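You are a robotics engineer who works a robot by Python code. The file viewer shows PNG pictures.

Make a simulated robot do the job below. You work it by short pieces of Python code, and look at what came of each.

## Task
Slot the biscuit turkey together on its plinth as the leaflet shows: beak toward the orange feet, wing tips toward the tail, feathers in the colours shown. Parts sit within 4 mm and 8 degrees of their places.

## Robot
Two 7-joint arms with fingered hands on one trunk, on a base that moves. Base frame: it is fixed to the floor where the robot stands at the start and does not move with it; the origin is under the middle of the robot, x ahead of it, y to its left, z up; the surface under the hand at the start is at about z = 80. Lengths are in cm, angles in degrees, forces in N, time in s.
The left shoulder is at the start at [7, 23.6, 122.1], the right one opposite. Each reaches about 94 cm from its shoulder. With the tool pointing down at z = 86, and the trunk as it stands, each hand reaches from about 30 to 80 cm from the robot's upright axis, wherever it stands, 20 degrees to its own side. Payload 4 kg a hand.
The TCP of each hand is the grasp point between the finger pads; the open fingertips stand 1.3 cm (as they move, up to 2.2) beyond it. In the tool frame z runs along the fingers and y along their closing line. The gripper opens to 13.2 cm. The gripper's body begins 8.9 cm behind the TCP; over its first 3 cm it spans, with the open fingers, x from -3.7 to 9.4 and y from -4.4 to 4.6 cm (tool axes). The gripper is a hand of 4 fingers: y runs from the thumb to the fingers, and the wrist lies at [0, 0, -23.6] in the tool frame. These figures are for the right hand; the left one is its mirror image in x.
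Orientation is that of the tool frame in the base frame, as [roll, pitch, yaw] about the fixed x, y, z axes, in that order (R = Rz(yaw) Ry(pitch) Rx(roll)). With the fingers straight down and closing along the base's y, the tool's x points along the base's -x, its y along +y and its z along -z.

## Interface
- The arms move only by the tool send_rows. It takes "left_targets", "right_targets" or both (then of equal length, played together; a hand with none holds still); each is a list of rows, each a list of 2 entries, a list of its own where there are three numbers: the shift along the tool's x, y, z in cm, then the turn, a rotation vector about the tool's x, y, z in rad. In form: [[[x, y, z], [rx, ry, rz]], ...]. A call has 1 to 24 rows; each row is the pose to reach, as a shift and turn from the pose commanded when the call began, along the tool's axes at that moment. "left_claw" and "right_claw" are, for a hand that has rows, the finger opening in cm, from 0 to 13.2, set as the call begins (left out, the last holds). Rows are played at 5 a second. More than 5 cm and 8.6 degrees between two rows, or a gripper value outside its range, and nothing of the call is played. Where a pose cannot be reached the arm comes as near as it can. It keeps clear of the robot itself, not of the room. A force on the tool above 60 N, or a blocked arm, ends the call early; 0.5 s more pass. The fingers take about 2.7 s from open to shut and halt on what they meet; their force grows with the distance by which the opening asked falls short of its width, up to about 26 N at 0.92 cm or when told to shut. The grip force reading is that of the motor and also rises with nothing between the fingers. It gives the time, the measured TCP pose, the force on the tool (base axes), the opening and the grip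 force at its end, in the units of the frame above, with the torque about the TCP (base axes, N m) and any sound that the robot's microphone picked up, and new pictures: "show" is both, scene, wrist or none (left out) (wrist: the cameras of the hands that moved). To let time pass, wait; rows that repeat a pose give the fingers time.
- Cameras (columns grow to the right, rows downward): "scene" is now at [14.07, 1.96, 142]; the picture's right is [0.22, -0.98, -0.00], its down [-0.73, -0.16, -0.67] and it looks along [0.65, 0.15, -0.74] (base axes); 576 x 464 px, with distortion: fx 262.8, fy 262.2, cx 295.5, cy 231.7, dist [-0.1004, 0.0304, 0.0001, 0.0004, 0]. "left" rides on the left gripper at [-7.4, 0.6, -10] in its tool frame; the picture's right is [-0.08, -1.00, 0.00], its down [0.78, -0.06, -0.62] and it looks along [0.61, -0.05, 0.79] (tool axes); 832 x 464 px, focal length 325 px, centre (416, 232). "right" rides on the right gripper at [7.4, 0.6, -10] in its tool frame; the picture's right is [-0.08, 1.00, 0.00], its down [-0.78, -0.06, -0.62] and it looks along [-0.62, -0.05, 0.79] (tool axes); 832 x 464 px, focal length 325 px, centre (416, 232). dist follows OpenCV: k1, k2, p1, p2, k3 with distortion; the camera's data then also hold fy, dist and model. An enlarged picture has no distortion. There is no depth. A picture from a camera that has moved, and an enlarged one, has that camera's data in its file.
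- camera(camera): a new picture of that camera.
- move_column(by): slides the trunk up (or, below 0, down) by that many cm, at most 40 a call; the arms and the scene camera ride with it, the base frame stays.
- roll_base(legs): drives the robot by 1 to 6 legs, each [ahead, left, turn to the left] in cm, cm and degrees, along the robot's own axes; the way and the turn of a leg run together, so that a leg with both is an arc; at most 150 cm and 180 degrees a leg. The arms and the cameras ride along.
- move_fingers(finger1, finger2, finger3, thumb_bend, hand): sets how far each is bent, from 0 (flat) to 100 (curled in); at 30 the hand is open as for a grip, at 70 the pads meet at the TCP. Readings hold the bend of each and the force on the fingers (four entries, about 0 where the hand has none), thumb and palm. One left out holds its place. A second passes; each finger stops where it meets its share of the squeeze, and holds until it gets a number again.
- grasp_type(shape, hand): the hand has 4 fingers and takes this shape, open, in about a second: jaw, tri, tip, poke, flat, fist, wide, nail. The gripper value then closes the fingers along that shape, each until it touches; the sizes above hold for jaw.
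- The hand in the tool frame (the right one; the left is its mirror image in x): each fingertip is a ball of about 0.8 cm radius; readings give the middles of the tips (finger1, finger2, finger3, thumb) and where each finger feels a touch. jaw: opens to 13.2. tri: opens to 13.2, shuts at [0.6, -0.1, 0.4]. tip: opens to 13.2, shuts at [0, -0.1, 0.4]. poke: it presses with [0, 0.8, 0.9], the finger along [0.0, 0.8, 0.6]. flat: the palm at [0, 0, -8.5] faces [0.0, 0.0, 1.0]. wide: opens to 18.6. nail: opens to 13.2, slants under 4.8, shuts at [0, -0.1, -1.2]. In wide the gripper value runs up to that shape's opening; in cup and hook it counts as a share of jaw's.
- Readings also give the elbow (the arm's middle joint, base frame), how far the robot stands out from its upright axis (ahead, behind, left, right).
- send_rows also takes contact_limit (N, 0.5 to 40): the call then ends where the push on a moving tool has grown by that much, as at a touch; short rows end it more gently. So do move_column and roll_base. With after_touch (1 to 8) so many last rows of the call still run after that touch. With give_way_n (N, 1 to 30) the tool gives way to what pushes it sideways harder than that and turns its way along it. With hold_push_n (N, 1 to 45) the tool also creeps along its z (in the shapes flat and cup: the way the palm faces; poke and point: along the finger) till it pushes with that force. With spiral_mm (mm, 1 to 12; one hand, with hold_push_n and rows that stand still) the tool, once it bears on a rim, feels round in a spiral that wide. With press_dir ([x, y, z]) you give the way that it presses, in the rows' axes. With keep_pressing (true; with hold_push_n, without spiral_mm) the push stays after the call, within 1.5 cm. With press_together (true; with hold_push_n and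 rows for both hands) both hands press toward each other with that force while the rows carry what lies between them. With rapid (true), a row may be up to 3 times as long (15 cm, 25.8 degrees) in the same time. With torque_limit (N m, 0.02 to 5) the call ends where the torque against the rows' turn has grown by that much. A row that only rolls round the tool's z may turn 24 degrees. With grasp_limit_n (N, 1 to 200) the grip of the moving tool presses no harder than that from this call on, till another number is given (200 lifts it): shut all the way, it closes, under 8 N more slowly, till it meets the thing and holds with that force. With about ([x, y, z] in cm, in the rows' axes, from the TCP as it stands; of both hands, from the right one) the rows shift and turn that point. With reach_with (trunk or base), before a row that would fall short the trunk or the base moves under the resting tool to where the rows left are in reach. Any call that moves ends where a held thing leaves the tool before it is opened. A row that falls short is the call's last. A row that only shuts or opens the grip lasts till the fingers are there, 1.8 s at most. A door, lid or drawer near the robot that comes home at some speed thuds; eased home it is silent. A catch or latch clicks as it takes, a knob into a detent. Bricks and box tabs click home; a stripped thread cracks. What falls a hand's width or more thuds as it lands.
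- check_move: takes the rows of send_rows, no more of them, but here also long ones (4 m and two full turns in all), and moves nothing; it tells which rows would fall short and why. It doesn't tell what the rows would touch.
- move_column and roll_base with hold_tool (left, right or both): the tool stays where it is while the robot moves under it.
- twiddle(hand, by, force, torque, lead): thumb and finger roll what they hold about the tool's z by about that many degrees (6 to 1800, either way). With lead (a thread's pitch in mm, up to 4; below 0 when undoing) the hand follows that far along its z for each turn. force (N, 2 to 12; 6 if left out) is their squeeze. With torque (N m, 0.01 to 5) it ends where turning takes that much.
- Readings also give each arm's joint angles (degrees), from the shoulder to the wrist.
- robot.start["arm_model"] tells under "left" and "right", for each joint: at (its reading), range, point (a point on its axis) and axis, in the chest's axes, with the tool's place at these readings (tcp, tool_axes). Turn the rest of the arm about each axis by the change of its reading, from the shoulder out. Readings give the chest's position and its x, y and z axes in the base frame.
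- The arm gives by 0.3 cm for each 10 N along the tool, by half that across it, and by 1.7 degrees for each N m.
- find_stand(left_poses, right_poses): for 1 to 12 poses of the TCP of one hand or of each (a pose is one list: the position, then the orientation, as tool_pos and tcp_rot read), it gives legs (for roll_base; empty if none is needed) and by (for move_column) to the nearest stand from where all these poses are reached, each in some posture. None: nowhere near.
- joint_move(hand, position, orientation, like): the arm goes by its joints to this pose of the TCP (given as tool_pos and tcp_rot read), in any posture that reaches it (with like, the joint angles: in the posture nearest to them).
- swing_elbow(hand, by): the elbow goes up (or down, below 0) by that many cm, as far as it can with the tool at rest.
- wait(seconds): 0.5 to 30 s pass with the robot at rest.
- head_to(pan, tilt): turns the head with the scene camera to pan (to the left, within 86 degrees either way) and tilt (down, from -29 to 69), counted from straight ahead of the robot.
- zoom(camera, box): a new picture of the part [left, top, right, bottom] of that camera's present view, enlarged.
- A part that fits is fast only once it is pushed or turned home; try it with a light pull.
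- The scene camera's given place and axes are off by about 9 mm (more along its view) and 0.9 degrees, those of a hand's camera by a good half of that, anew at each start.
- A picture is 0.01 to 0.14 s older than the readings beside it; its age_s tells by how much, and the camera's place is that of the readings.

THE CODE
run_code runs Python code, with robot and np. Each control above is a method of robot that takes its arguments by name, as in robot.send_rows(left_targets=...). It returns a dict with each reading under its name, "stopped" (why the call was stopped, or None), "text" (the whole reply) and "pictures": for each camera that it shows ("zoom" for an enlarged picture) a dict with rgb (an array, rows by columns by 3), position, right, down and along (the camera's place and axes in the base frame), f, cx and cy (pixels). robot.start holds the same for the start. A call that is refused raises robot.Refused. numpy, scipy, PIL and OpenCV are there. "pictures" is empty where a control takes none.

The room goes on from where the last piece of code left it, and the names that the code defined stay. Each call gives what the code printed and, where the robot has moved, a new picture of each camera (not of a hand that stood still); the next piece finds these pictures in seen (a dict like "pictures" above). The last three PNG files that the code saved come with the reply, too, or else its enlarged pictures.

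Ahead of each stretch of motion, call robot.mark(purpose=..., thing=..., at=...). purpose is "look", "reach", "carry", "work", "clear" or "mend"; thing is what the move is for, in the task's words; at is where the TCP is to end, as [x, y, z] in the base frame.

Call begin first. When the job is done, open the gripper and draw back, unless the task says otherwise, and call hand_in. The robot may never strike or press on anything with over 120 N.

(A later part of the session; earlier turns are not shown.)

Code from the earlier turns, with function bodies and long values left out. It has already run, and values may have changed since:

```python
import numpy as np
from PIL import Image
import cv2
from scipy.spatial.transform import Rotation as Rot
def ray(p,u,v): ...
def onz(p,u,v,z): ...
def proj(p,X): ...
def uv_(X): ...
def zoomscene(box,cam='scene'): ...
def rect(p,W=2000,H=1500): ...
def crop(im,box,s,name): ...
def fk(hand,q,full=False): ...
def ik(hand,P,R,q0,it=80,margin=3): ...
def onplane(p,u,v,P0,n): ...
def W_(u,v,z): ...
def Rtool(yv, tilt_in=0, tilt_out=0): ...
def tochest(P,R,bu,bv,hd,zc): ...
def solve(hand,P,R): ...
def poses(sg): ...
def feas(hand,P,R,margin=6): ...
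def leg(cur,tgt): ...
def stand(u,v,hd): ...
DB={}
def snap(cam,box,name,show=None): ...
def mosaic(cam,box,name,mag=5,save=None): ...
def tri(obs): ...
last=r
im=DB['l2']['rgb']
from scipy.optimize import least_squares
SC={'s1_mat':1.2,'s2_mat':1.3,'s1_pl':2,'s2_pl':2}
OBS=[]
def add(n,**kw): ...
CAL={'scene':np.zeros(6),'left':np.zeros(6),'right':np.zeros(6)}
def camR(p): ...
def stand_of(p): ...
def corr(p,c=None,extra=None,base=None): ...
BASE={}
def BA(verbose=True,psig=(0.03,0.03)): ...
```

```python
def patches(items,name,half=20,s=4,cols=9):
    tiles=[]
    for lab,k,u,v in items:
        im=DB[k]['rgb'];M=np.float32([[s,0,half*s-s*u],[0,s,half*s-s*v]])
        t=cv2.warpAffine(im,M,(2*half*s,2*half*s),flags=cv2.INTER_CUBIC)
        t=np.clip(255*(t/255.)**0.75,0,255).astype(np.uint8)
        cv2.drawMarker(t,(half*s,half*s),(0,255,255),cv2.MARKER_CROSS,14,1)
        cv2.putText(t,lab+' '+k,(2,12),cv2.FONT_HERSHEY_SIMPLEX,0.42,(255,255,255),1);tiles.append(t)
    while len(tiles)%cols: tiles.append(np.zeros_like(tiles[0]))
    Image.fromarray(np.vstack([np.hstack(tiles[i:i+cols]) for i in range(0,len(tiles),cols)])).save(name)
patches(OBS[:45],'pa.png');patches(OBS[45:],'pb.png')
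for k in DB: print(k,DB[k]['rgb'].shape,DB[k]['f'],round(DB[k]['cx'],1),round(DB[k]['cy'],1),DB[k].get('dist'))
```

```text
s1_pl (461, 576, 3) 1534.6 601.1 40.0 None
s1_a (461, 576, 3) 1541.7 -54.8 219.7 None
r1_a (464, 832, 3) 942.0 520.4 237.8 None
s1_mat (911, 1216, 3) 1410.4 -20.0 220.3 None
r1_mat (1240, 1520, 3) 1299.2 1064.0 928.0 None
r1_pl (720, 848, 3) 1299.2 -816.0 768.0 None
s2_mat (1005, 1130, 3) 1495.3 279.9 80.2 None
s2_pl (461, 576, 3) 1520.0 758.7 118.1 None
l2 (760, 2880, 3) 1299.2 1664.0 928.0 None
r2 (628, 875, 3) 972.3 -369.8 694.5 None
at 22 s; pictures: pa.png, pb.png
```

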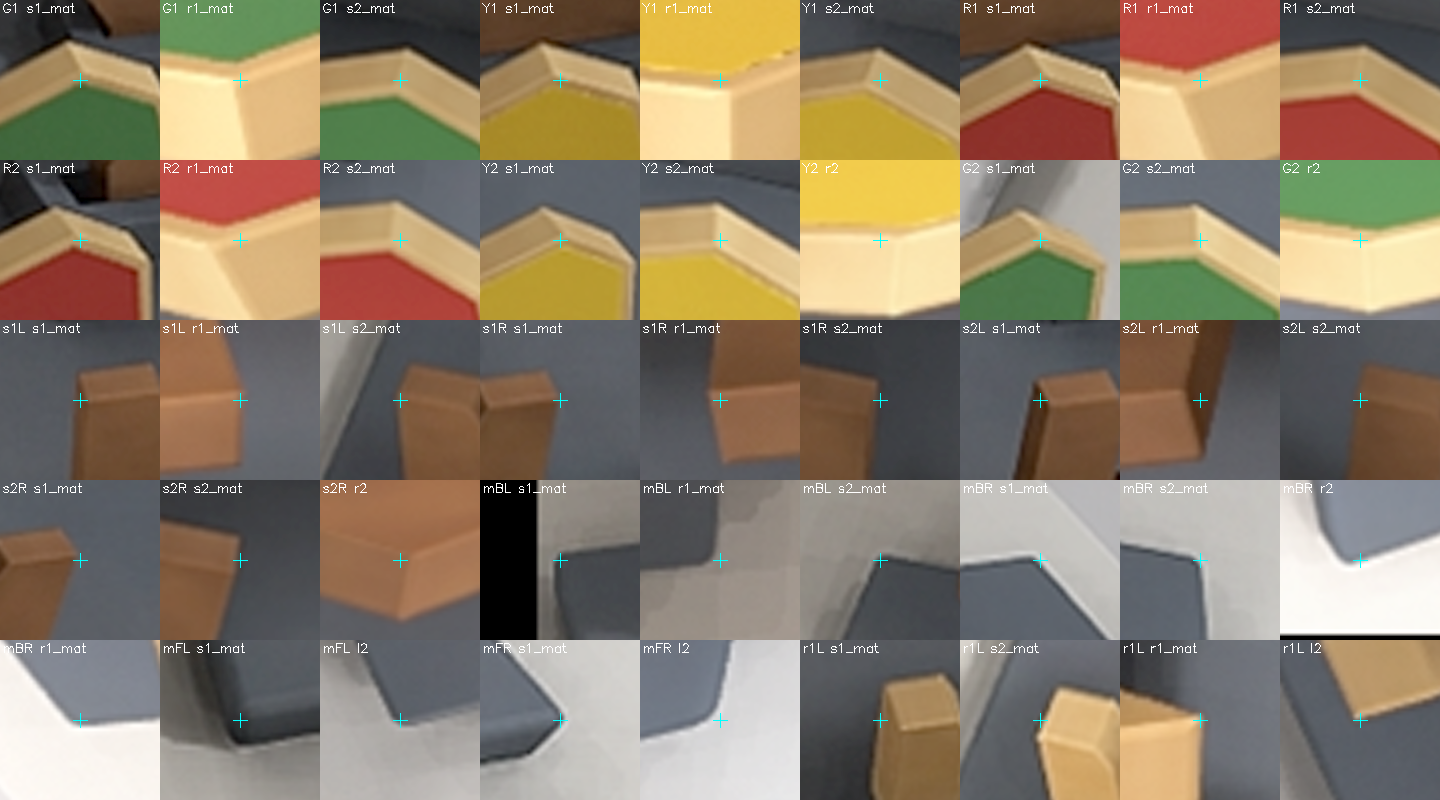

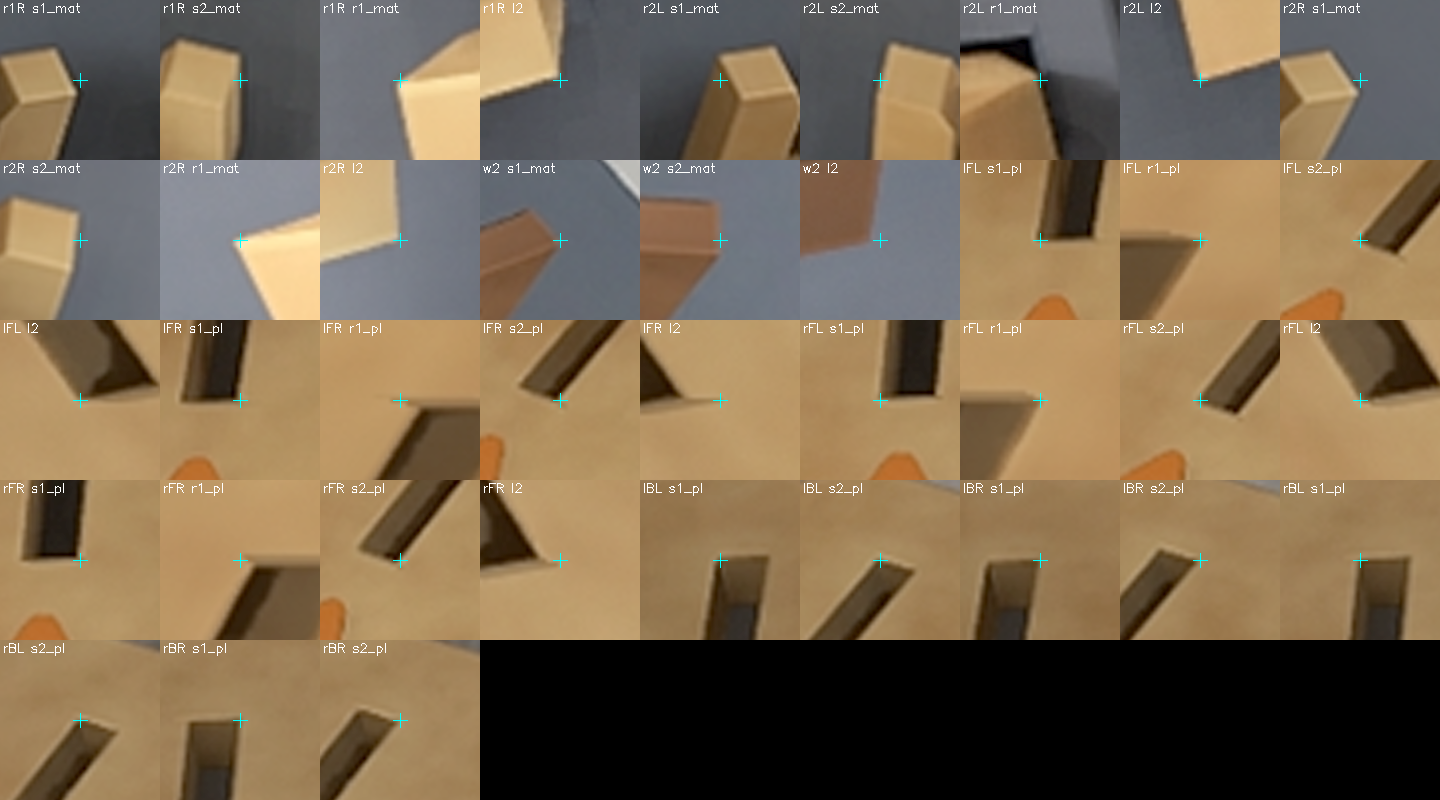

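```python
from scipy.spatial.transform import Slerp
def pose(r=None,h='left'):
    r=last if r is None else r
    return np.array(r[h+'_tool_pos'],float),Rot.from_euler('xyz',r[h+'_tcp_rot'],degrees=True).as_matrix()
def rows_to(path,P0,R0):
    return [[[float(a) for a in R0.T@(P-P0)],[float(a) for a in Rot.from_matrix(R0.T@R).as_rotvec()]] for P,R in path]
def plan(wps,P0,R0,v=4.0,w=7.5,blend=4.0,ease=True,nmin=1):
    # wps: list of (P,R); rounded corners, eased timing
    Ps=[P0]+[np.array(p,float) for p,_ in wps];Rs=[R0]+[r_ for _,r_ in wps]
    dense=[];sl=Slerp(np.arange(len(Rs)),Rot.from_matrix(np.array(Rs)));n=len(Ps)
    def at(s):
        i=min(int(s),n-2);return Ps[i]+(Ps[i+1]-Ps[i])*(s-i)
    Ls=[max(np.linalg.norm(Ps[i+1]-Ps[i]),1e-6) for i in range(n-1)]
    ss=np.linspace(0,n-1,200*(n-1)+1);pts=np.array([at(s) for s in ss])
    for i in range(1,n-1):
        b=min(blend,0.45*Ls[i-1],0.45*Ls[i]);s0=i-b/Ls[i-1];s1=i+b/Ls[i]
        m=(ss>s0)&(ss<s1);t=np.where(ss[m]<i,0.5*(ss[m]-s0)/(i-s0),0.5+0.5*(ss[m]-i)/(s1-i))[:,None]
        pts[m]=(1-t)**2*at(s0)+2*t*(1-t)*Ps[i]+t**2*at(s1)
    rr=sl(ss);dp=np.linalg.norm(np.diff(pts,axis=0),axis=1);da=np.degrees((rr[:-1].inv()*rr[1:]).magnitude())
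    c=np.r_[0,np.cumsum(np.maximum(np.maximum(dp/v,da/w),1e-9))];T=c[-1]
    if ease:
        N=max(nmin,int(np.ceil(T+1.5))) if T>1 else max(nmin,int(np.ceil(2*T)))
        vel=np.minimum(np.minimum(np.arange(N)+0.8,N-np.arange(N)-0.2)/2.2,1)
        while (vel/vel.sum()*T).max()>1.08:
            N+=1;vel=np.minimum(np.minimum(np.arange(N)+0.8,N-np.arange(N)-0.2)/2.2,1)
        tt=np.cumsum(vel)/vel.sum()*T
    else:
        N=max(nmin,int(np.ceil(T)));tt=np.arange(1,N+1)/N*T
    out=[]
    for t in tt:
        s=np.interp(t,c,ss);out.append((np.array([np.interp(s,ss,pts[:,k]) for k in range(3)]),sl(min(s,n-1)).as_matrix()))
    return out
def brief(r):
    P,R=pose(r)
    extra=[l for l in r['text'].split('\n') if ': ' not in l or not (l.startswith('left_') or l.startswith('right_') or l.split(':')[0] in('t','trunk travel left (down, up)','robot x, y, heading','stands out','chest position','chest axes','head pan, tilt'))]
    print('t',r['t'],'stop',r['stopped'],'P',P,'uv',uv_(P),'rot',r['left_tcp_rot'],'F',r['left_contact_force'],'T',r['left_ft_torque'],'w',r['left_gripper_width'],'gf',r['left_grip_force'],'ff',r['left_finger forces'],'\n q',r['left_joint angles'],'chest z',r['chest position'][2],extra)
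def go(wps,claw=None,v=4.0,w=7.5,blend=4.0,ease=True,nmin=1,check=False,hold=0,quiet=False,**kw):
    global last
    P0,R0=pose();path=plan(wps,P0,R0,v,w,blend,ease,nmin);path+=path[-1:]*hold
    rows=rows_to(path,P0,R0)
    if check:
        if len(rows)>24: rows=rows[1::2]+rows[-1:]
        print(len(rows),robot.check_move(left_targets=rows)['text']);return
    assert len(rows)<=24,len(rows)
    if claw is not None: kw['left_claw']=claw
    r=robot.send_rows(left_targets=rows,**kw);last=r
    if not quiet:
        brief(r);P,R=pose();print(' err',uv_(P-wps[-1][0]),np.degrees(Rot.from_matrix(wps[-1][1].T@R).as_rotvec()))
    return r
th2=np.radians(17.3);U2=np.array([np.cos(th2),np.sin(th2),0]);V2=np.array([-np.sin(th2),np.cos(th2),0])
tg=(W_(74.7,-8,99),Rtool(-U2))
go([tg],check=True)
```

```text
17 every row is in reach
left fingertips at the last pose, as now bent (base frame): [[65.3, 17.3, 98.6], [66.0, 15.1, 98.6], [66.7, 12.9, 98.6], [80.3, 19.6, 98.7]]
at 22 s; pictures: scene
```

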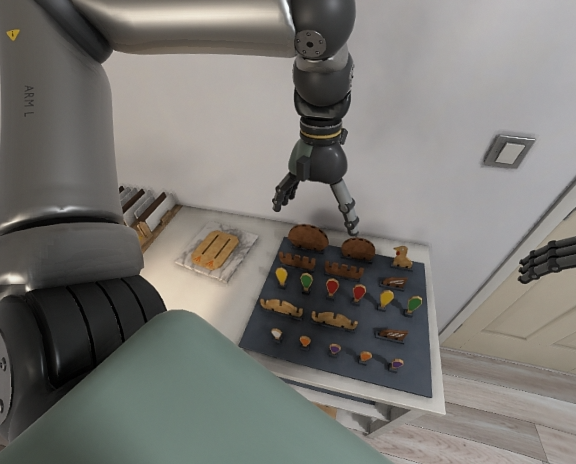

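```python
robot.mark(purpose='reach',thing='side plate',at=[float(a) for a in tg[0]])
r=go([tg],claw=3.5)
print(r['left_fingertips'],r['left_bend'])
```

```text
t 26.3 stop None P [73.15 17.23 98.99] uv [74.71 -8.18 98.99] rot [-180.0, -0.1, -73.1] F [-0.2, 0.2, -0.2] T [-0.01, -0.01, -0.01] w 3.47 gf 0.1 ff [0.1, 0.0, 0.0, 0.1, 0.1, 0.1] 
 q [117.3, 48.6, -130.4, 98.5, -68.3, 14.6, -25.0] chest z 130.17 ["left joints allow a turn about the tool's z of: [150.0, -200.0]"]
 err [ 0.01 -0.18 -0.01] [-0.   0.1  0.4]
[[-2.26, 2.51, 0.53], [-0.07, 2.47, 0.52], [2.3, 2.42, 0.48], [-0.02, -2.73, 0.31]] [60.0, 60.0, 60.0, 59.0]
at 26 s; pictures: scene, left
```

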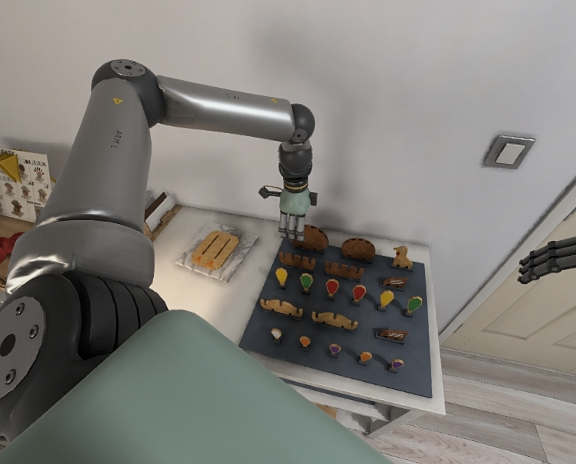

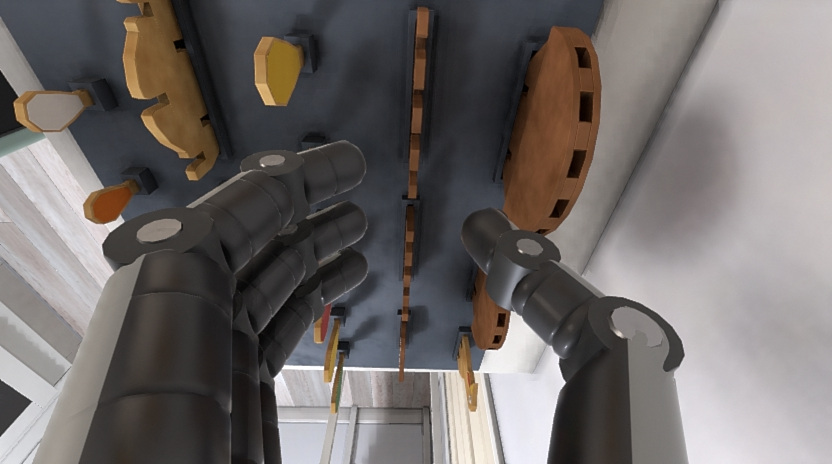

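```python
m=mosaic('left',[0,0,720,420],'l3',3.2);m['stand']=2
im=m['rgb'];print(im.shape,m['f'])
Image.fromarray(im[:760,:1150]).save('l3a.png');Image.fromarray(im[:1350,1000:2200]).save('l3b.png')
p=snap('scene',[245,165,341,242],'s3_hand',2);p['stand']=2
```

```text
(1344, 2304, 3) 1039.4
at 26 s; pictures: l3a.png, l3b.png, s3_hand.png
```

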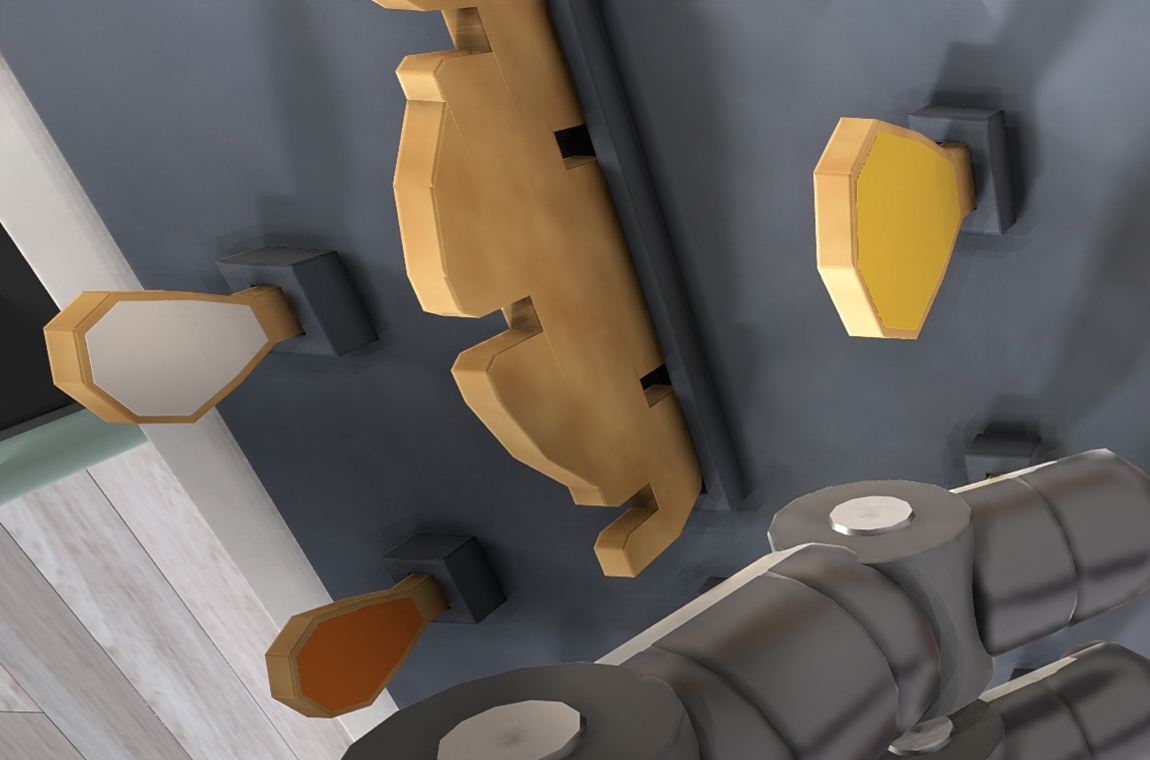

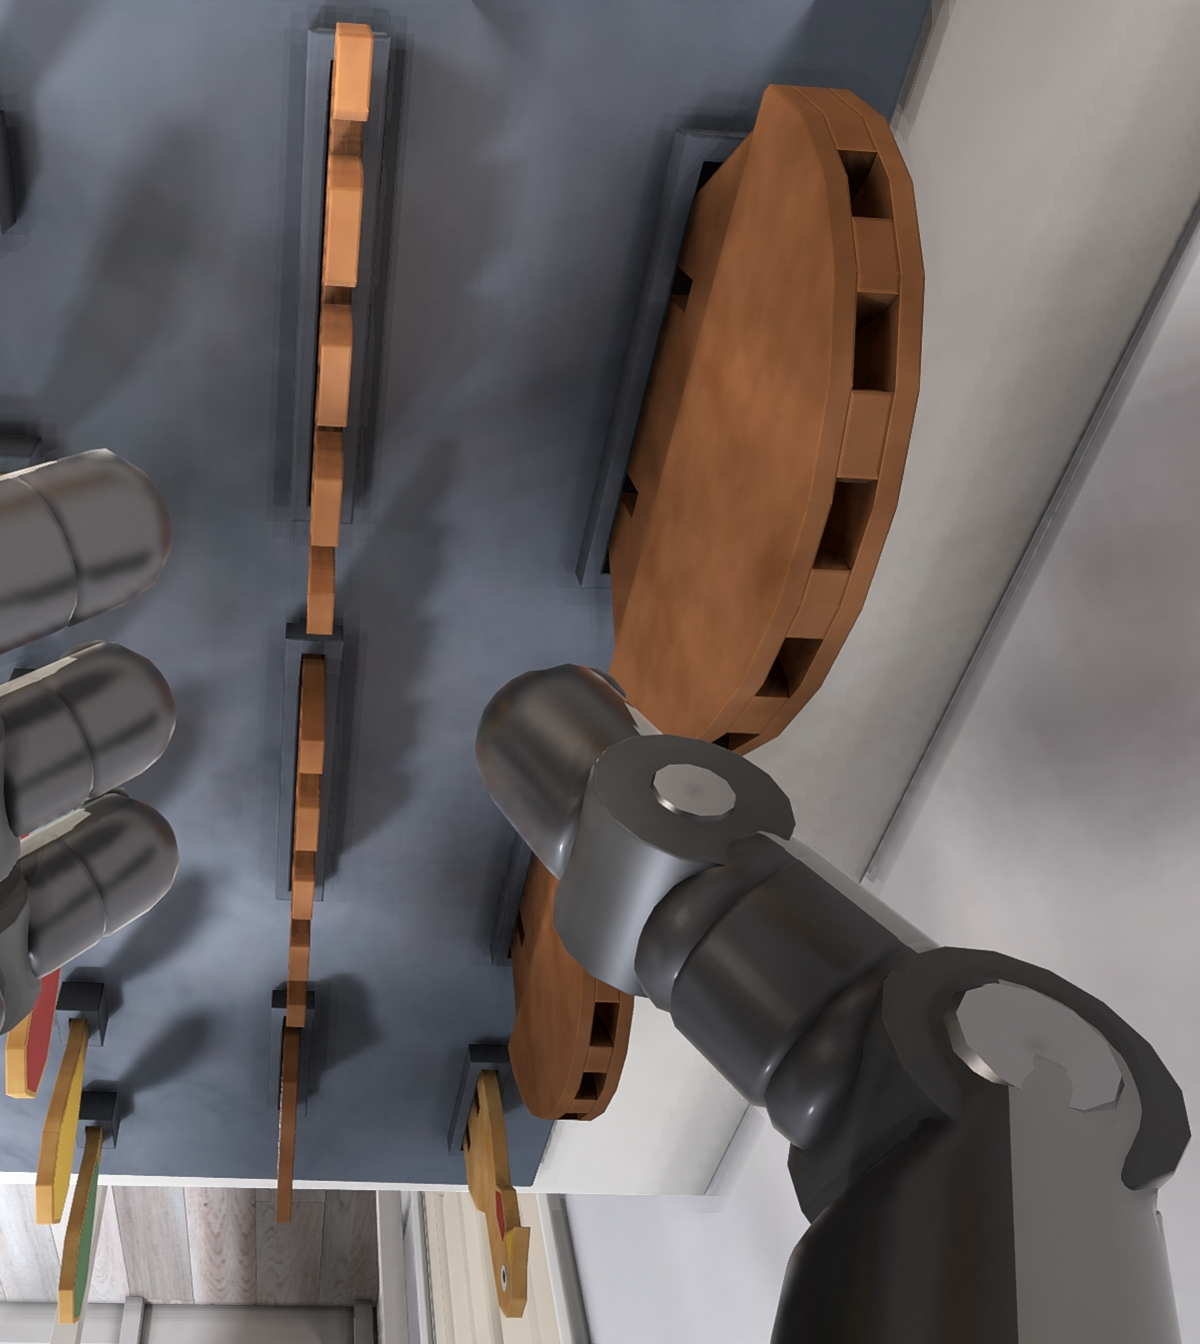

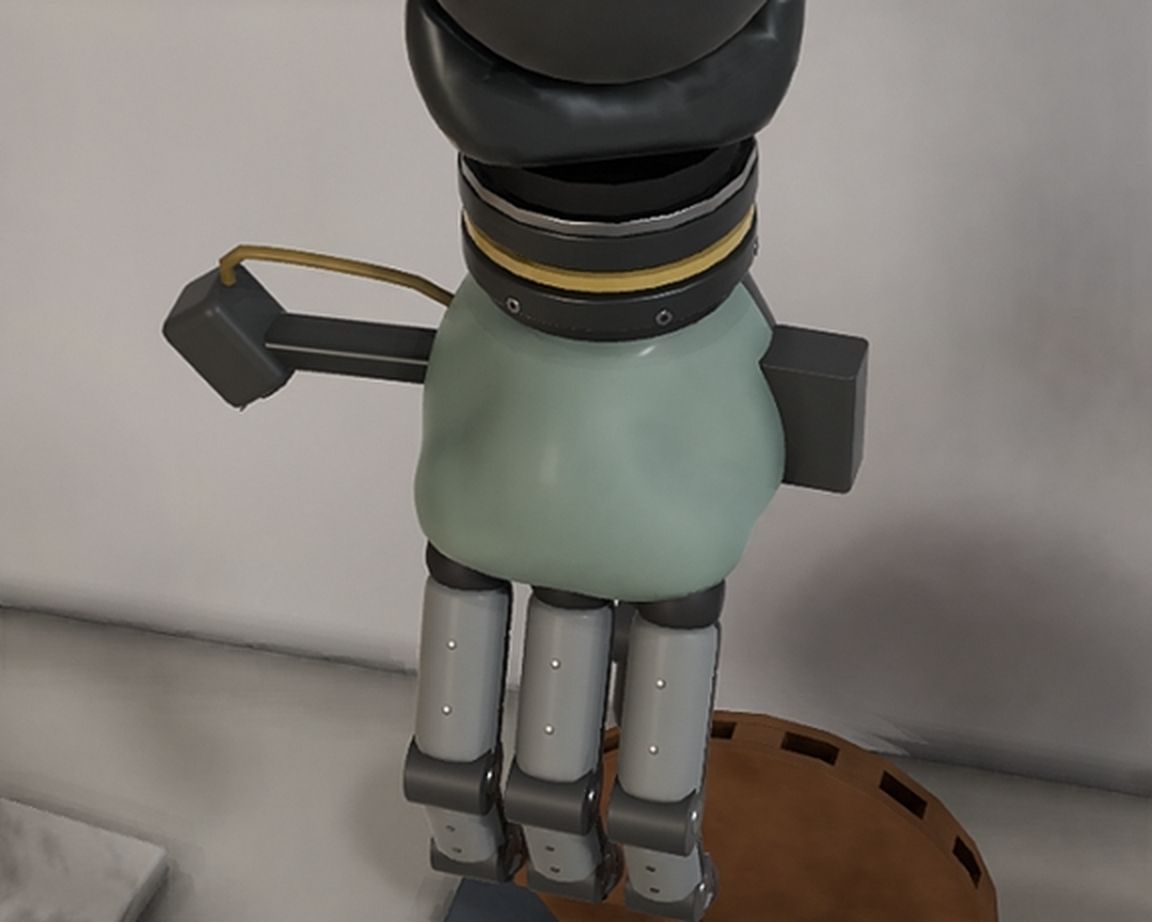

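```python
def intool(p,r=None):
    P,R=pose(p['state'] if r is None else r);q=dict(p)
    q.update(position=R.T@(np.array(p['position'])-P),right=R.T@p['right'],down=R.T@p['down'],along=R.T@p['along']);return q
lt=intool(seen['left'],last);print({a:b for a,b in lt.items() if a!='rgb'})
X_=np.array([1.,0,0])
for n,uv,x in [('DIP60',(272,160),-3.25),('PIP60',(160,231),-3.25),('IP60',(529,246),-1.05),('MCP60',(637,324),-1.05),('DIP30',(139,163),-3.25),('PIP30',(86,245),-3.25),('IP30',(640,255),-1.05),('MCP30',(665,338),-1.05)]:
    print(n,onplane(lt,*uv,X_*x,X_))
print(proj(lt,np.array(last['left_fingertips'])))
```

```text
{'position': array([ -7.33,   0.55, -10.14]), 'right': array([-0.08, -1.  ,  0.  ]), 'down': array([ 0.79, -0.06, -0.62]), 'along': array([ 0.61, -0.05,  0.79]), 'f': 324.8, 'cx': 416.0, 'cy': 232.0, 'age_s': 0.043}
DIP60 [-3.25  4.06 -2.2 ]
PIP60 [-3.25  5.03 -5.36]
IP60 [-1.05 -3.46 -2.45]
MCP60 [-1.05 -5.4  -5.24]
DIP30 [-3.25  7.03 -2.84]
PIP30 [-3.25  5.97 -5.85]
IP30 [-1.05 -6.98 -2.57]
MCP30 [-1.05 -5.88 -5.61]
[[349.33 154.82]
 [353.05 206.89]
 [356.34 252.63]
 [484.26 219.3 ]]
at 26 s; pictures: none, as the robot has not moved
```

```python
def rm(n,k):
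    OBS[:]=[o for o in OBS if not(o[0]==n and o[1]==k)]
def nudge(n,k,du,dv):
    for i,o in enumerate(OBS):
        if o[0]==n and o[1]==k: OBS[i]=(n,k,o[2]+du/4,o[3]+dv/4)
for n,k in [('r2L','r1_mat'),('mBR','r2'),('mBR','r1_mat'),('mBL','r1_mat'),('mFL','s1_mat'),('mFL','l2'),('mFR','s1_mat'),('mFR','l2'),('s2L','r1_mat'),('lFR','l2'),('rFR','l2'),('lFR','r1_pl'),('rFR','r1_pl')]: rm(n,k)
for a in [('G1','r1_mat',-3,-5),('Y1','r1_mat',10,12),('R1','r1_mat',-22,10),('R2','r1_mat',-28,5),('Y2','r2',10,8),('G2','r2',6,8),('G2','s1_mat',8,-2),('s1L','s1_mat',0,4),('s1L','r1_mat',2,-10),('s1R','s1_mat',-4,0),('s1R','r1_mat',-10,0),('s1R','s2_mat',-4,4),('s2L','s1_mat',7,3),('s2R','s1_mat',-6,0),('s2R','s2_mat',-4,3),('s2R','r2',4,10),
  ('r1L','s1_mat',20,10),('r1L','s2_mat',2,18),('r1L','l2',-3,-4),('r1R','s1_mat',-5,15),('r1R','s2_mat',-4,25),('r1R','r1_mat',0,8),('r1R','l2',-2,-4),('r2L','s1_mat',22,18),('r2L','s2_mat',0,17),('r2R','s1_mat',-3,14),('r2R','s2_mat',-8,28),('r2R','r1_mat',-3,2),('r2R','l2',-2,-3),('w2','s2_mat',0,8),('w2','l2',-6,0),('w2','s1_mat',-2,4)]: nudge(*a)
add('Y1',l3=(818,268));add('r1R',l3=(605,576));add('s1L',l3=(1336,23));add('s1R',l3=(1307,633));add('s2L',l3=(1305,657));add('s2R',l3=(1287,1026))
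add('G2',l3=(1060,1290));add('Y2',l3=(1037,1190))
rm('G2','l3');rm('Y2','l3')
add('w1',l3=(1277,1220),s2_mat=(1211,460),s1_mat=(881,231))
add('hb',l3=(1515,1227),s2_mat=(1097,233),s1_mat=(717,99))
rm('hb','l3')
for c_ in CAL: CAL[c_]=np.zeros(6)
for k in DB: DB[k].pop('extra',None)
BASE.clear()
PT=BA()
```

```text
base [-0.07  0.07  0.17] [0.14 0.15 0.1 ] 191.82493918784533
scene [-0.91  0.66 -3.9  -0.53  0.2   0.76] [0.25 0.34 0.37 0.21 0.21 0.15]
left [ 0.41 -0.12  0.41  0.41 -0.18  1.39] [0.11 0.24 0.29 0.2  0.14 0.22]
right [ 0.11 -0.08 -0.78 -0.08 -1.11  0.63] [0.17 0.23 0.33 0.23 0.24 0.16]
left [ 69.36   5.84 128.94] [-0.01 -0.01  0.04  0.    0.01  0.01]
left [ 70.49  24.1  109.12] [-0.01  0.01 -0.04  0.01  0.   -0.01]
right [ 54.78  10.82 116.08] [-0.   -0.03 -0.01 -0.01 -0.   -0.01]
right [ 67.06 -38.68 123.99] [ 0.01  0.03  0.01  0.01 -0.    0.  ]
scene [ 15.71  21.11 142.95] [ 0.    0.03 -0.01  0.04  0.01  0.03]
scene [ 31.29 -10.76 150.42] [ 0.01 -0.03  0.01 -0.03 -0.02 -0.03]
G1 [ 66.16 -13.16  89.77] [0.09 0.09 0.42] [0.9 0.3 1.1]
G2 [ 65.17 -44.82  89.67] [0.13 0.21 0.4 ] [1.5 6.4 1.4]
R1 [ 65.82 -20.98  89.91] [0.1  0.13 0.4 ] [1.6 0.7 0.4]
R2 [ 65.51 -28.85  89.91] [0.1  0.16 0.4 ] [0.2 0.  0.1]
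Y1 [66.49 -5.44 89.76] [0.06 0.07 0.39] [1.2 2.8 1.3 0.8]
Y2 [ 65.7  -37.09  89.25] [0.11 0.19 0.39] [2.  6.5 1.5]
hb [ 82.6  -38.39  88.84] [0.25 0.21 0.46] [0.9 1. ]
lBL [83.  24.8 80.7] [0.22 0.25 0.57] [0. 0.]
lBR [82.92 24.09 80.7 ] [0.22 0.24 0.57] [0. 0.]
lFL [72.68 26.45 80.72] [0.13 0.2  0.51] [0.4 0.2 0.4 0.4]
lFR [72.54 25.72 80.76] [0.17 0.22 0.55] [0.1 0.1]
mBL [88.25 -0.17 79.73] [0.24 0.14 0.54] [0.1 0.1]
mBR [ 86.15 -51.55  80.19] [0.33 0.3  0.54] [0.1 0.1]
r1L [57.54 -1.32 84.87] [0.07 0.06 0.43] [0.9 0.9 0.4 0.4]
r1R [ 56.98 -13.87  85.11] [0.07 0.1  0.41] [0.7 1.5 0.7 0.1 0.5]
r2L [ 56.85 -16.75  85.13] [0.08 0.12 0.4 ] [0.8 0.9 0.3]
r2R [ 56.3  -29.24  85.31] [0.1  0.17 0.39] [0.4 0.8 0.5 0.5]
rBL [82.07 19.48 80.82] [0.21 0.21 0.55] [0.3 0.3]
rBR [82.03 18.77 80.77] [0.21 0.2  0.55] [0. 0.]
rFL [71.8  21.16 80.75] [0.11 0.16 0.5 ] [0.2 0.2 0.2 0.3]
rFR [71.65 20.42 80.82] [0.16 0.18 0.53] [0.5 0.5]
s1L [75.28 -2.16 86.02] [0.11 0.07 0.46] [1.7 2.5 1.1 1. ]
s1R [ 74.69 -14.46  86.42] [0.11 0.11 0.43] [2.  1.6 1.2 8.5]
s2L [ 74.66 -17.55  85.92] [0.12 0.16 0.45] [ 7.1  2.5 56. ]
s2R [ 73.98 -29.61  87.06] [0.12 0.17 0.4 ] [7.  5.3 2.4 0.3]
w1 [ 73.33 -43.13  86.57] [0.15 0.24 0.42] [1.2 0.2 2.2]
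w2 [ 55.77 -42.29  86.72] [0.13 0.22 0.39] [0.3 0.8 0.3]
at 26 s; pictures: none, as the robot has not moved
```

```python
def cmpzoom(base,zp):
    h,w=zp['rgb'].shape[:2];uu,vv=np.meshgrid(np.arange(w),np.arange(h))
    d=np.array(zp['along'])+((uu.ravel()-zp['cx'])/zp['f'])[:,None]*zp['right']+((vv.ravel()-zp['cy'])/zp['f'])[:,None]*zp['down']
    q=proj(base,np.array(base['position'])+d).astype(np.float32)
    a=cv2.remap(base['rgb'],q[:,0].reshape(h,w),q[:,1].reshape(h,w),cv2.INTER_CUBIC)
    g1=cv2.GaussianBlur(cv2.cvtColor(zp['rgb'],cv2.COLOR_RGB2GRAY).astype(np.float32),(0,0),3);g2=cv2.cvtColor(a,cv2.COLOR_RGB2GRAY).astype(np.float32)
    M=np.eye(2,3,dtype=np.float32);mask=np.zeros((h,w),np.uint8);mask[40:-40,40:-40]=1
    cc,M=cv2.findTransformECC(g1,g2,M,cv2.MOTION_AFFINE,(3,100,1e-6),mask,1);return cc,np.round(M,4)
np.set_printoptions(precision=4)
print(cmpzoom(seen['scene'],DB['s2_pl']));print(cmpzoom(seen['scene'],DB['s2_mat']));print(cmpzoom(seen['left'],DB['l3']))
np.set_printoptions(precision=2)
rm('s2L','l3');add('s2L',l3=(1300,771));rm('s2R','l3');rm('s1R','l3')
def BA2(free_pose=False,free_f=True):
    names=sorted({o[0] for o in OBS});views=sorted({o[1] for o in OBS})
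    grp={v:(DB[v]['cam'],tuple(np.round(DB[v]['position'],2))) for v in views};gs=sorted(set(grp.values()))
    X0=np.array([PT[n] for n in names]);cams=['scene','left','right'];ng=len(gs)
    byv={v:(np.array([names.index(o[0]) for o in OBS if o[1]==v]),np.array([o[2:] for o in OBS if o[1]==v])) for v in views}
    ps=(1,1) if free_pose else (.03,.03)
    def res(x):
        fs=x[-3:];x=x[:-3]
        c=x[:18].reshape(3,6);ex=x[18:18+6*ng].reshape(ng,6);X=x[18+6*ng:].reshape(-1,3);out=[]
        for v in views:
            ci=cams.index(DB[v]['cam']);p=corr(DB[v],c[ci],ex[gs.index(grp[v])],np.zeros(3));i,uv=byv[v];p['f']*=1+fs[ci]/100
            out.append((proj(p,X[i])-uv).ravel()/1.0)
        pri=(c/np.array([[.6,.6,.9,.6,.6,.6],[.35,.35,.5,.35,.35,.35],[.35,.35,.5,.35,.35,.35]])).ravel()
        return np.r_[np.concatenate(out),pri,(ex/np.array([ps[0]]*3+[ps[1]]*3)).ravel(),fs/(3 if free_f else .01)]
    s=least_squares(res,np.r_[np.zeros(18+6*ng),X0.ravel(),np.zeros(3)],loss='soft_l1',f_scale=1.5)
    print('cost',s.cost,'f',s.x[-3:]);print(s.x[:18].reshape(3,6))
    for g,e in zip(gs,s.x[18:18+6*ng].reshape(ng,6)): print(g[0],np.array(g[1]),e)
    X=dict(zip(names,s.x[18+6*ng:-3].reshape(-1,3)))
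    for n in ['mBL','mBR','Y1','G2','s1L','s1R','s2L','s2R','r1L','r2R','lFL','lBL','rFL']: print(n,uv_(X[n]),end='; ')
    print()
BA2(False,False);BA2(False,True);BA2(True,False)
```

```text
(0.9321570011613479, array([[ 1.0027, -0.0062, -1.1076],
       [-0.0096,  0.9972,  2.7746]], dtype=float32))
(0.956398289475429, array([[ 0.9987,  0.0007, -1.2113],
       [-0.0004,  0.9986,  1.6876]], dtype=float32))
(0.9196450478741802, array([[ 0.9996,  0.0005, -0.9819],
       [-0.    ,  0.9998, -0.8352]], dtype=float32))
cost 132.37472204364138 f [ 0. -0.  0.]
[[-0.3   0.88 -3.08 -0.13 -0.41  0.86]
 [ 0.42 -0.41  0.51  0.28 -0.33  0.54]
 [ 0.15  0.17 -0.67 -0.09 -0.16  0.56]]
left [ 69.36   5.84 128.94] [-0.01 -0.01  0.08  0.    0.01  0.01]
left [ 70.49  24.1  109.12] [-0.01  0.01 -0.11  0.02  0.   -0.01]
right [ 54.78  10.82 116.08] [ 0.   -0.04 -0.01 -0.01 -0.   -0.01]
right [ 67.06 -38.68 123.99] [ 0.01  0.04  0.01  0.02 -0.    0.01]
scene [ 15.71  21.11 142.95] [ 0.01  0.04 -0.01  0.06  0.    0.04]
scene [ 31.29 -10.76 150.42] [ 0.   -0.04  0.01 -0.04 -0.02 -0.04]
mBL [87.83  0.07 80.82]; mBR [ 86.05 -50.4   80.78]; Y1 [66.63 -5.24 90.2 ]; G2 [ 65.59 -44.21  89.71]; s1L [75.04 -1.98 86.92]; s1R [ 74.67 -14.03  86.96]; s2L [ 74.44 -17.41  87.28]; s2R [ 74.04 -29.01  87.61]; r1L [57.74 -1.24 85.54]; r2R [ 56.75 -28.76  85.56]; lFL [72.33 26.06 82.01]; lBL [82.43 24.48 82.07]; rFL [71.52 20.89 81.96]; 
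cost 125.19752894239524 f [-0.12 -3.   -0.45]
[[-0.05  0.99 -3.06  0.08 -0.51  0.88]
 [ 0.46 -0.46  1.4   0.28 -0.21  0.36]
 [-0.01  0.36 -0.53 -0.08 -0.03  0.61]]
left [ 69.36   5.84 128.94] [-0.01 -0.01  0.05  0.    0.01 -0.  ]
left [ 70.49  24.1  109.12] [-0.01  0.01 -0.07  0.02  0.   -0.  ]
right [ 54.78  10.82 116.08] [ 0.   -0.04 -0.01 -0.01 -0.   -0.01]
right [ 67.06 -38.68 123.99] [ 0.01  0.04  0.01  0.01 -0.    0.01]
scene [ 15.71  21.11 142.95] [ 0.02  0.05 -0.01  0.1  -0.    0.03]
scene [ 31.29 -10.76 150.42] [-0.   -0.06  0.01 -0.07 -0.02 -0.03]
mBL [88.   -0.01 81.01]; mBR [ 86.21 -50.49  80.94]; Y1 [66.83 -5.4  90.2 ]; G2 [ 65.7 -44.3  89.8]; s1L [75.09 -2.13 87.18]; s1R [ 74.81 -14.13  87.08]; s2L [ 74.55 -17.52  87.43]; s2R [ 74.15 -29.09  87.79]; r1L [57.89 -1.33 85.61]; r2R [ 56.92 -28.92  85.55]; lFL [72.42 25.97 82.23]; lBL [82.56 24.42 82.28]; rFL [71.61 20.81 82.17]; 
cost 54.99224963288181 f [ 0. -0.  0.]
[[ 0.21  0.3  -0.98  0.24 -0.3   0.22]
 [ 0.07 -0.1   0.12 -0.08 -0.11 -0.06]
 [ 0.14  0.08 -0.11  0.   -0.12  0.06]]
left [ 69.36   5.84 128.94] [ 0.26 -0.26 -0.04  0.03 -0.28  0.02]
left [ 70.49  24.1  109.12] [ 0.28  0.2  -1.   -2.15  0.56 -0.19]
right [ 54.78  10.82 116.08] [ 0.16 -0.35  1.21  0.59 -0.53  0.13]
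right [ 67.06 -38.68 123.99] [ 0.34  4.63 -0.18 -0.98  0.81 -1.6 ]
scene [ 15.71  21.11 142.95] [-0.46 -0.61  0.03  0.69 -0.3   0.06]
scene [ 31.29 -10.76 150.42] [-0.64 -0.49  0.08  0.5  -0.    0.13]
mBL [87.   -0.33 83.43]; mBR [ 85.61 -48.7   83.47]; Y1 [66.93 -5.51 91.66]; G2 [ 65.52 -42.46  92.27]; s1L [74.56 -2.47 89.31]; s1R [ 74.54 -13.95  89.04]; s2L [ 74.14 -17.13  89.47]; s2R [ 73.95 -28.44  89.27]; r1L [58.18 -1.8  87.49]; r2R [ 57.5  -28.33  87.39]; lFL [71.94 24.49 84.4 ]; lBL [81.55 23.02 84.63]; rFL [71.21 19.54 84.32];
at 26 s; pictures: none, as the robot has not moved
```

```python
OBS[:]=[o for o in OBS if o[1]!='r2']
BA2(False,False);BA2(False,True);BA2(True,False)
for c_ in CAL: CAL[c_]=np.zeros(6)
for k in DB: DB[k].pop('extra',None)
BASE.clear()
PT=BA()
```

```text
cost 62.50288499009922 f [-0. -0. -0.]
[[ 0.06  0.49 -1.79 -0.2  -0.75  0.6 ]
 [ 0.06 -0.59  0.52  0.03 -0.05  0.03]
 [ 0.17  0.39 -0.59 -0.18  0.25  0.21]]
left [ 69.36   5.84 128.94] [ 0.    0.    0.02  0.   -0.    0.  ]
left [ 70.49  24.1  109.12] [ 0.01 -0.   -0.02  0.   -0.   -0.  ]
right [ 54.78  10.82 116.08] [ 0.  0.  0.  0. -0. -0.]
scene [ 15.71  21.11 142.95] [ 0.   -0.02  0.01 -0.02 -0.01 -0.02]
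scene [ 31.29 -10.76 150.42] [-0.02  0.02 -0.01  0.01  0.02  0.02]
mBL [87.21  0.21 81.81]; mBR [ 85.82 -49.02  81.77]; Y1 [66.63 -5.12 90.91]; G2 [ 65.47 -42.64  91.03]; s1L [74.67 -1.9  87.91]; s1R [ 74.58 -13.64  87.71]; s2L [ 74.25 -16.95  88.16]; s2R [ 74.14 -28.46  87.7 ]; r1L [57.91 -1.3  86.39]; r2R [ 57.2  -28.2   86.31]; lFL [71.88 25.44 83.06]; lBL [81.7  23.96 83.12]; rFL [71.14 20.41 82.99]; 
cost 55.04545394228517 f [-1.11 -2.81 -1.24]
[[ 0.27  0.34 -1.15 -0.08 -0.88  0.63]
 [ 0.06 -0.61  1.16 -0.12  0.06 -0.19]
 [ 0.07  0.73 -0.37 -0.08  0.4   0.24]]
left [ 69.36   5.84 128.94] [-0.    0.    0.01 -0.    0.   -0.01]
left [ 70.49  24.1  109.12] [ 0.    0.   -0.01 -0.    0.    0.01]
right [ 54.78  10.82 116.08] [0. 0. 0. 0. 0. 0.]
scene [ 15.71  21.11 142.95] [ 0.01 -0.01  0.01 -0.   -0.02 -0.01]
scene [ 31.29 -10.76 150.42] [-0.02  0.   -0.01 -0.01  0.02  0.01]
mBL [87.33  0.21 82.17]; mBR [ 85.88 -49.05  82.17]; Y1 [66.8  -5.2  91.14]; G2 [ 65.59 -42.65  91.34]; s1L [74.65 -2.   88.4 ]; s1R [ 74.69 -13.68  88.03]; s2L [ 74.3  -16.98  88.54]; s2R [ 74.26 -28.51  88.01]; r1L [58.05 -1.34 86.7 ]; r2R [ 57.37 -28.27  86.53]; lFL [71.91 25.42 83.5 ]; lBL [81.73 23.97 83.57]; rFL [71.18 20.38 83.42]; 
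cost 42.271274023084445 f [ 0. -0.  0.]
[[ 0.11  0.09 -0.08  0.16 -0.26  0.21]
 [-0.01 -0.08  0.15 -0.1  -0.12 -0.04]
 [ 0.01  0.1  -0.16 -0.05  0.02  0.02]]
left [ 69.36   5.84 128.94] [ 0.    0.15 -0.24 -0.12 -0.17 -0.07]
left [ 70.49  24.1  109.12] [ 0.04  0.19 -0.69 -2.34  0.74 -0.26]
right [ 54.78  10.82 116.08] [ 0.25  0.13  1.29  0.32 -0.38 -0.07]
scene [ 15.71  21.11 142.95] [ 0.08 -0.62  0.02  0.58 -0.21  0.04]
scene [ 31.29 -10.76 150.42] [-0.38  0.1  -0.13  0.42  0.08  0.08]
mBL [86.28 -0.35 84.36]; mBR [ 84.84 -47.38  84.52]; Y1 [66.76 -5.36 92.45]; G2 [ 65.35 -41.29  93.11]; s1L [74.18 -2.42 90.14]; s1R [ 74.14 -13.58  89.9 ]; s2L [ 73.75 -16.66  90.33]; s2R [ 73.7  -27.75  89.95]; r1L [58.25 -1.75 88.43]; r2R [ 57.54 -27.53  88.4 ]; lFL [71.67 23.82 85.29]; lBL [81.03 22.38 85.48]; rFL [70.95 19.   85.24]; 
base [ 0.22 -0.3  -0.08] [0.15 0.14 0.09] 57.872389313411425
scene [-0.11  0.38 -1.02 -0.09 -0.8   0.78] [0.27 0.37 0.47 0.21 0.22 0.25]
left [-0.16 -0.68  0.51 -0.26 -0.17 -0.11] [0.15 0.29 0.35 0.25 0.23 0.24]
right [ 0.64  0.49 -0.71 -0.19  0.49  0.33] [0.21 0.28 0.38 0.24 0.24 0.25]
left [ 69.36   5.84 128.94] [ 0. -0.  0. -0. -0.  0.]
left [ 70.49  24.1  109.12] [-0.   -0.   -0.01 -0.    0.   -0.  ]
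right [ 54.78  10.82 116.08] [ 0.  0.  0.  0. -0. -0.]
scene [ 15.71  21.11 142.95] [-0.   -0.    0.01  0.   -0.01 -0.  ]
scene [ 31.29 -10.76 150.42] [-0.    0.   -0.01 -0.01  0.01  0.  ]
G1 [ 66.36 -12.36  91.51] [0.1  0.12 0.5 ] [0.8 0.2 1.4]
G2 [ 65.45 -41.92  91.48] [0.23 0.3  0.5 ] [0.7 0.6]
R1 [ 66.18 -19.78  91.46] [0.11 0.16 0.49] [1.  0.4 0.3]
R2 [ 66.03 -27.25  91.29] [0.14 0.21 0.48] [1.1 0.4 0.2]
Y1 [66.62 -4.99 91.5 ] [0.07 0.08 0.49] [2.1 1.  2.3 0.2]
Y2 [ 65.86 -34.63  91.22] [0.2  0.25 0.5 ] [0.1 0.1]
hb [ 82.03 -36.    90.57] [0.3  0.25 0.54] [0.8 0.9]
lBL [81.31 23.46 84.18] [0.23 0.27 0.66] [0.2 0.3]
lBR [81.26 22.8  84.16] [0.23 0.27 0.66] [0.2 0.3]
lFL [71.72 24.94 84.08] [0.16 0.23 0.62] [0.5 0.3 0.8 0.3]
lFR [71.54 24.24 84.17] [0.19 0.24 0.65] [0. 0.]
mBL [86.75  0.2  82.75] [0.25 0.15 0.62] [0.2 0.1]
mBR [ 85.42 -48.18  82.43] [0.39 0.34 0.61] [0.1 0.1]
r1L [58.03 -1.23 87.14] [0.08 0.09 0.53] [0.8 1.3 0.3 0.4]
r1R [ 57.73 -13.1   87.  ] [0.08 0.15 0.5 ] [0.8 1.1 0.4 1.4 0.6]
r2L [ 57.63 -15.81  87.  ] [0.08 0.17 0.5 ] [1.1 1.2 0.3]
r2R [ 57.33 -27.68  86.88] [0.12 0.24 0.49] [0.4 1.2 0.3 0.4]
rBL [80.58 18.5  84.14] [0.21 0.23 0.64] [0.1 0.1]
rBR [80.56 17.85 84.07] [0.21 0.22 0.64] [0.1 0.2]
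rFL [71.   20.02 83.98] [0.14 0.18 0.61] [0.2 0.3 0.1 0.3]
rFR [70.84 19.31 84.06] [0.17 0.19 0.63] [0.4 0.5]
s1L [74.38 -1.88 88.77] [0.14 0.07 0.56] [1.8 2.8 2.  1.1]
s1R [ 74.39 -13.37  88.41] [0.17 0.12 0.54] [0.5 0.6 1.4]
s2L [ 73.98 -16.62  88.91] [0.17 0.17 0.55] [5.7 4.  7.9]
s2R [ 73.95 -27.95  88.32] [0.21 0.2  0.53] [1.1 1. ]
w1 [ 73.42 -40.58  88.06] [0.25 0.29 0.51] [1.3 2.1 0.1]
w2 [ 57.06 -40.17  87.9 ] [0.17 0.31 0.48] [0.6 0.5 0.2]
at 26 s; pictures: none, as the robot has not moved
```

```python
def sphere_outline(p,C,rad,n=60):
    o=np.array(p['position']);d=C-o;D=np.linalg.norm(d);d/=D
    a=np.cross(d,[0.3,0.5,0.8]);a/=np.linalg.norm(a);b=np.cross(d,a);t=np.linspace(0,2*np.pi,n)
    k=rad*np.sqrt(1-(rad/D)**2)
    return proj(p,C-d*rad**2/D+k*(np.cos(t)[:,None]*a+np.sin(t)[:,None]*b))
def drawpl(im,pts,col=(0,255,255),s=1,off=(0,0),closed=False):
    q=np.round(((np.array(pts)-off+0.5)*s-0.5)*16).astype(np.int32);cv2.polylines(im,[q],closed,col,1,cv2.LINE_AA,4)
p=intool(DB['l3']);im=np.clip(255*(p['rgb']/255.)**0.7,0,255).astype(np.uint8).copy()
for c_ in last['left_fingertips']: drawpl(im,sphere_outline(p,np.array(c_),0.8))
Image.fromarray(im[380:1000,850:1750]).save('a.png')
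p=intool(DB['l2']);im=np.clip(255*(p['rgb']/255.)**0.7,0,255).astype(np.uint8).copy()
for c_ in DB['l2']['state']['left_fingertips']: drawpl(im,sphere_outline(p,np.array(c_),0.8))
Image.fromarray(im[450:,400:950]).save('b.png')
print(p['position'],intool(robot.start['pictures']['left'],robot.start)['position'])
```

```text
[-7.35  0.57 -9.98] [ -7.39   0.71 -10.2 ]
at 26 s; pictures: a.png, b.png
```

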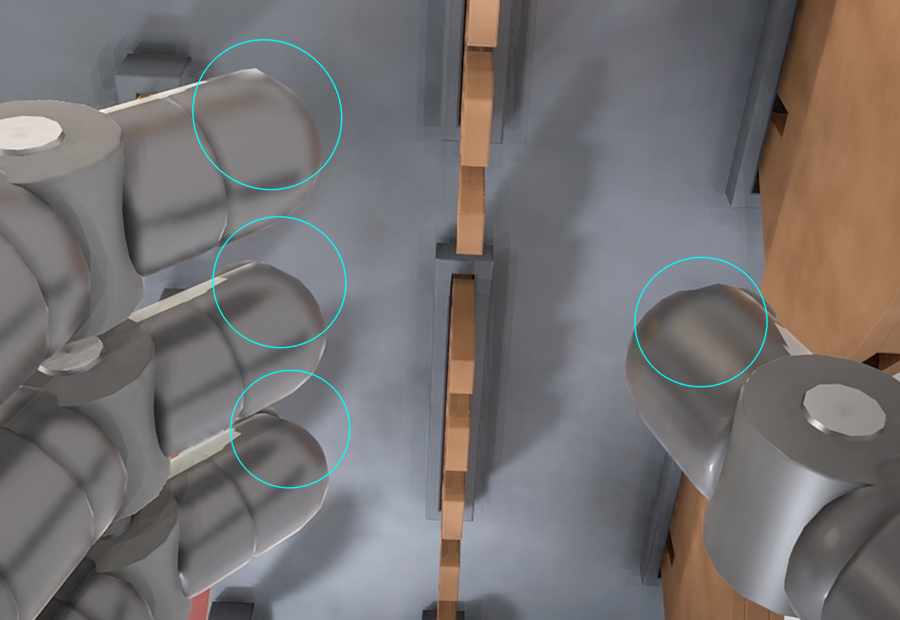

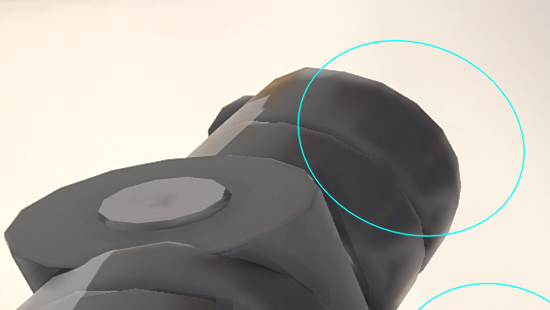

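```python
def mountof(p,st,h):
    P,R=pose(st,h);Rc=camR(p);return R.T@(np.array(p['position'])-P),R.T@Rc
ref={}
for nm,p,st,h in [('start',robot.start['pictures']['left'],robot.start,'left'),('l2',DB['l2'],DB['l2']['state'],'left'),('l3',DB['l3'],DB['l3']['state'],'left'),('seen',seen['left'],last,'left'),('start',robot.start['pictures']['right'],robot.start,'right'),('r1',DB['r1_mat'],DB['r1_mat']['state'],'right'),('r2',DB['r2'],DB['r2']['state'],'right')]:
    t,Rm_=mountof(p,st,h);ref.setdefault(h,Rm_)
    Pf,Rf=fk(h,st[h+'_joint angles']);Rch=np.array(st['chest axes']).T;P,R=pose(st,h)
    print(nm,h,t,np.degrees(Rot.from_matrix(Rm_@ref[h].T).as_rotvec()),'fk-tcp',Rch@Pf+st['chest position']-P,np.degrees(Rot.from_matrix(Rch@Rf@R.T).as_rotvec()))
print(np.round(ref['left'],4))
```

```text
start left [ -7.39   0.71 -10.2 ] [0. 0. 0.] fk-tcp [-0.33 -0.06  0.25] [-0.06 -0.3   0.24]
l2 left [-7.35  0.57 -9.98] [-0.09  0.04  0.12] fk-tcp [-0.34 -0.09  0.13] [-0.07 -0.33  0.07]
l3 left [ -7.33   0.55 -10.14] [-0.02  0.13  0.11] fk-tcp [-0.38  0.01  0.35] [ 0.03 -0.11  0.  ]
seen left [ -7.33   0.55 -10.14] [-0.02  0.13  0.11] fk-tcp [-0.38  0.01  0.35] [ 0.03 -0.11  0.  ]
start right [  7.25   0.62 -10.11] [0. 0. 0.] fk-tcp [-0.25 -0.12  0.19] [-0.01 -0.32 -0.01]
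r1 right [  7.37   0.54 -10.14] [ 0.15  0.25 -0.09] fk-tcp [-0.46 -0.17  0.13] [-0.07 -0.18 -0.04]
r2 right [ 7.45  0.6  -9.97] [-0.12  0.05  0.  ] fk-tcp [-0.38 -0.04  0.17] [ 0.07 -0.36 -0.03]
[[-0.08  0.79  0.61]
 [-1.   -0.06 -0.05]
 [-0.   -0.61  0.79]]
at 26 s; pictures: none, as the robot has not moved
```

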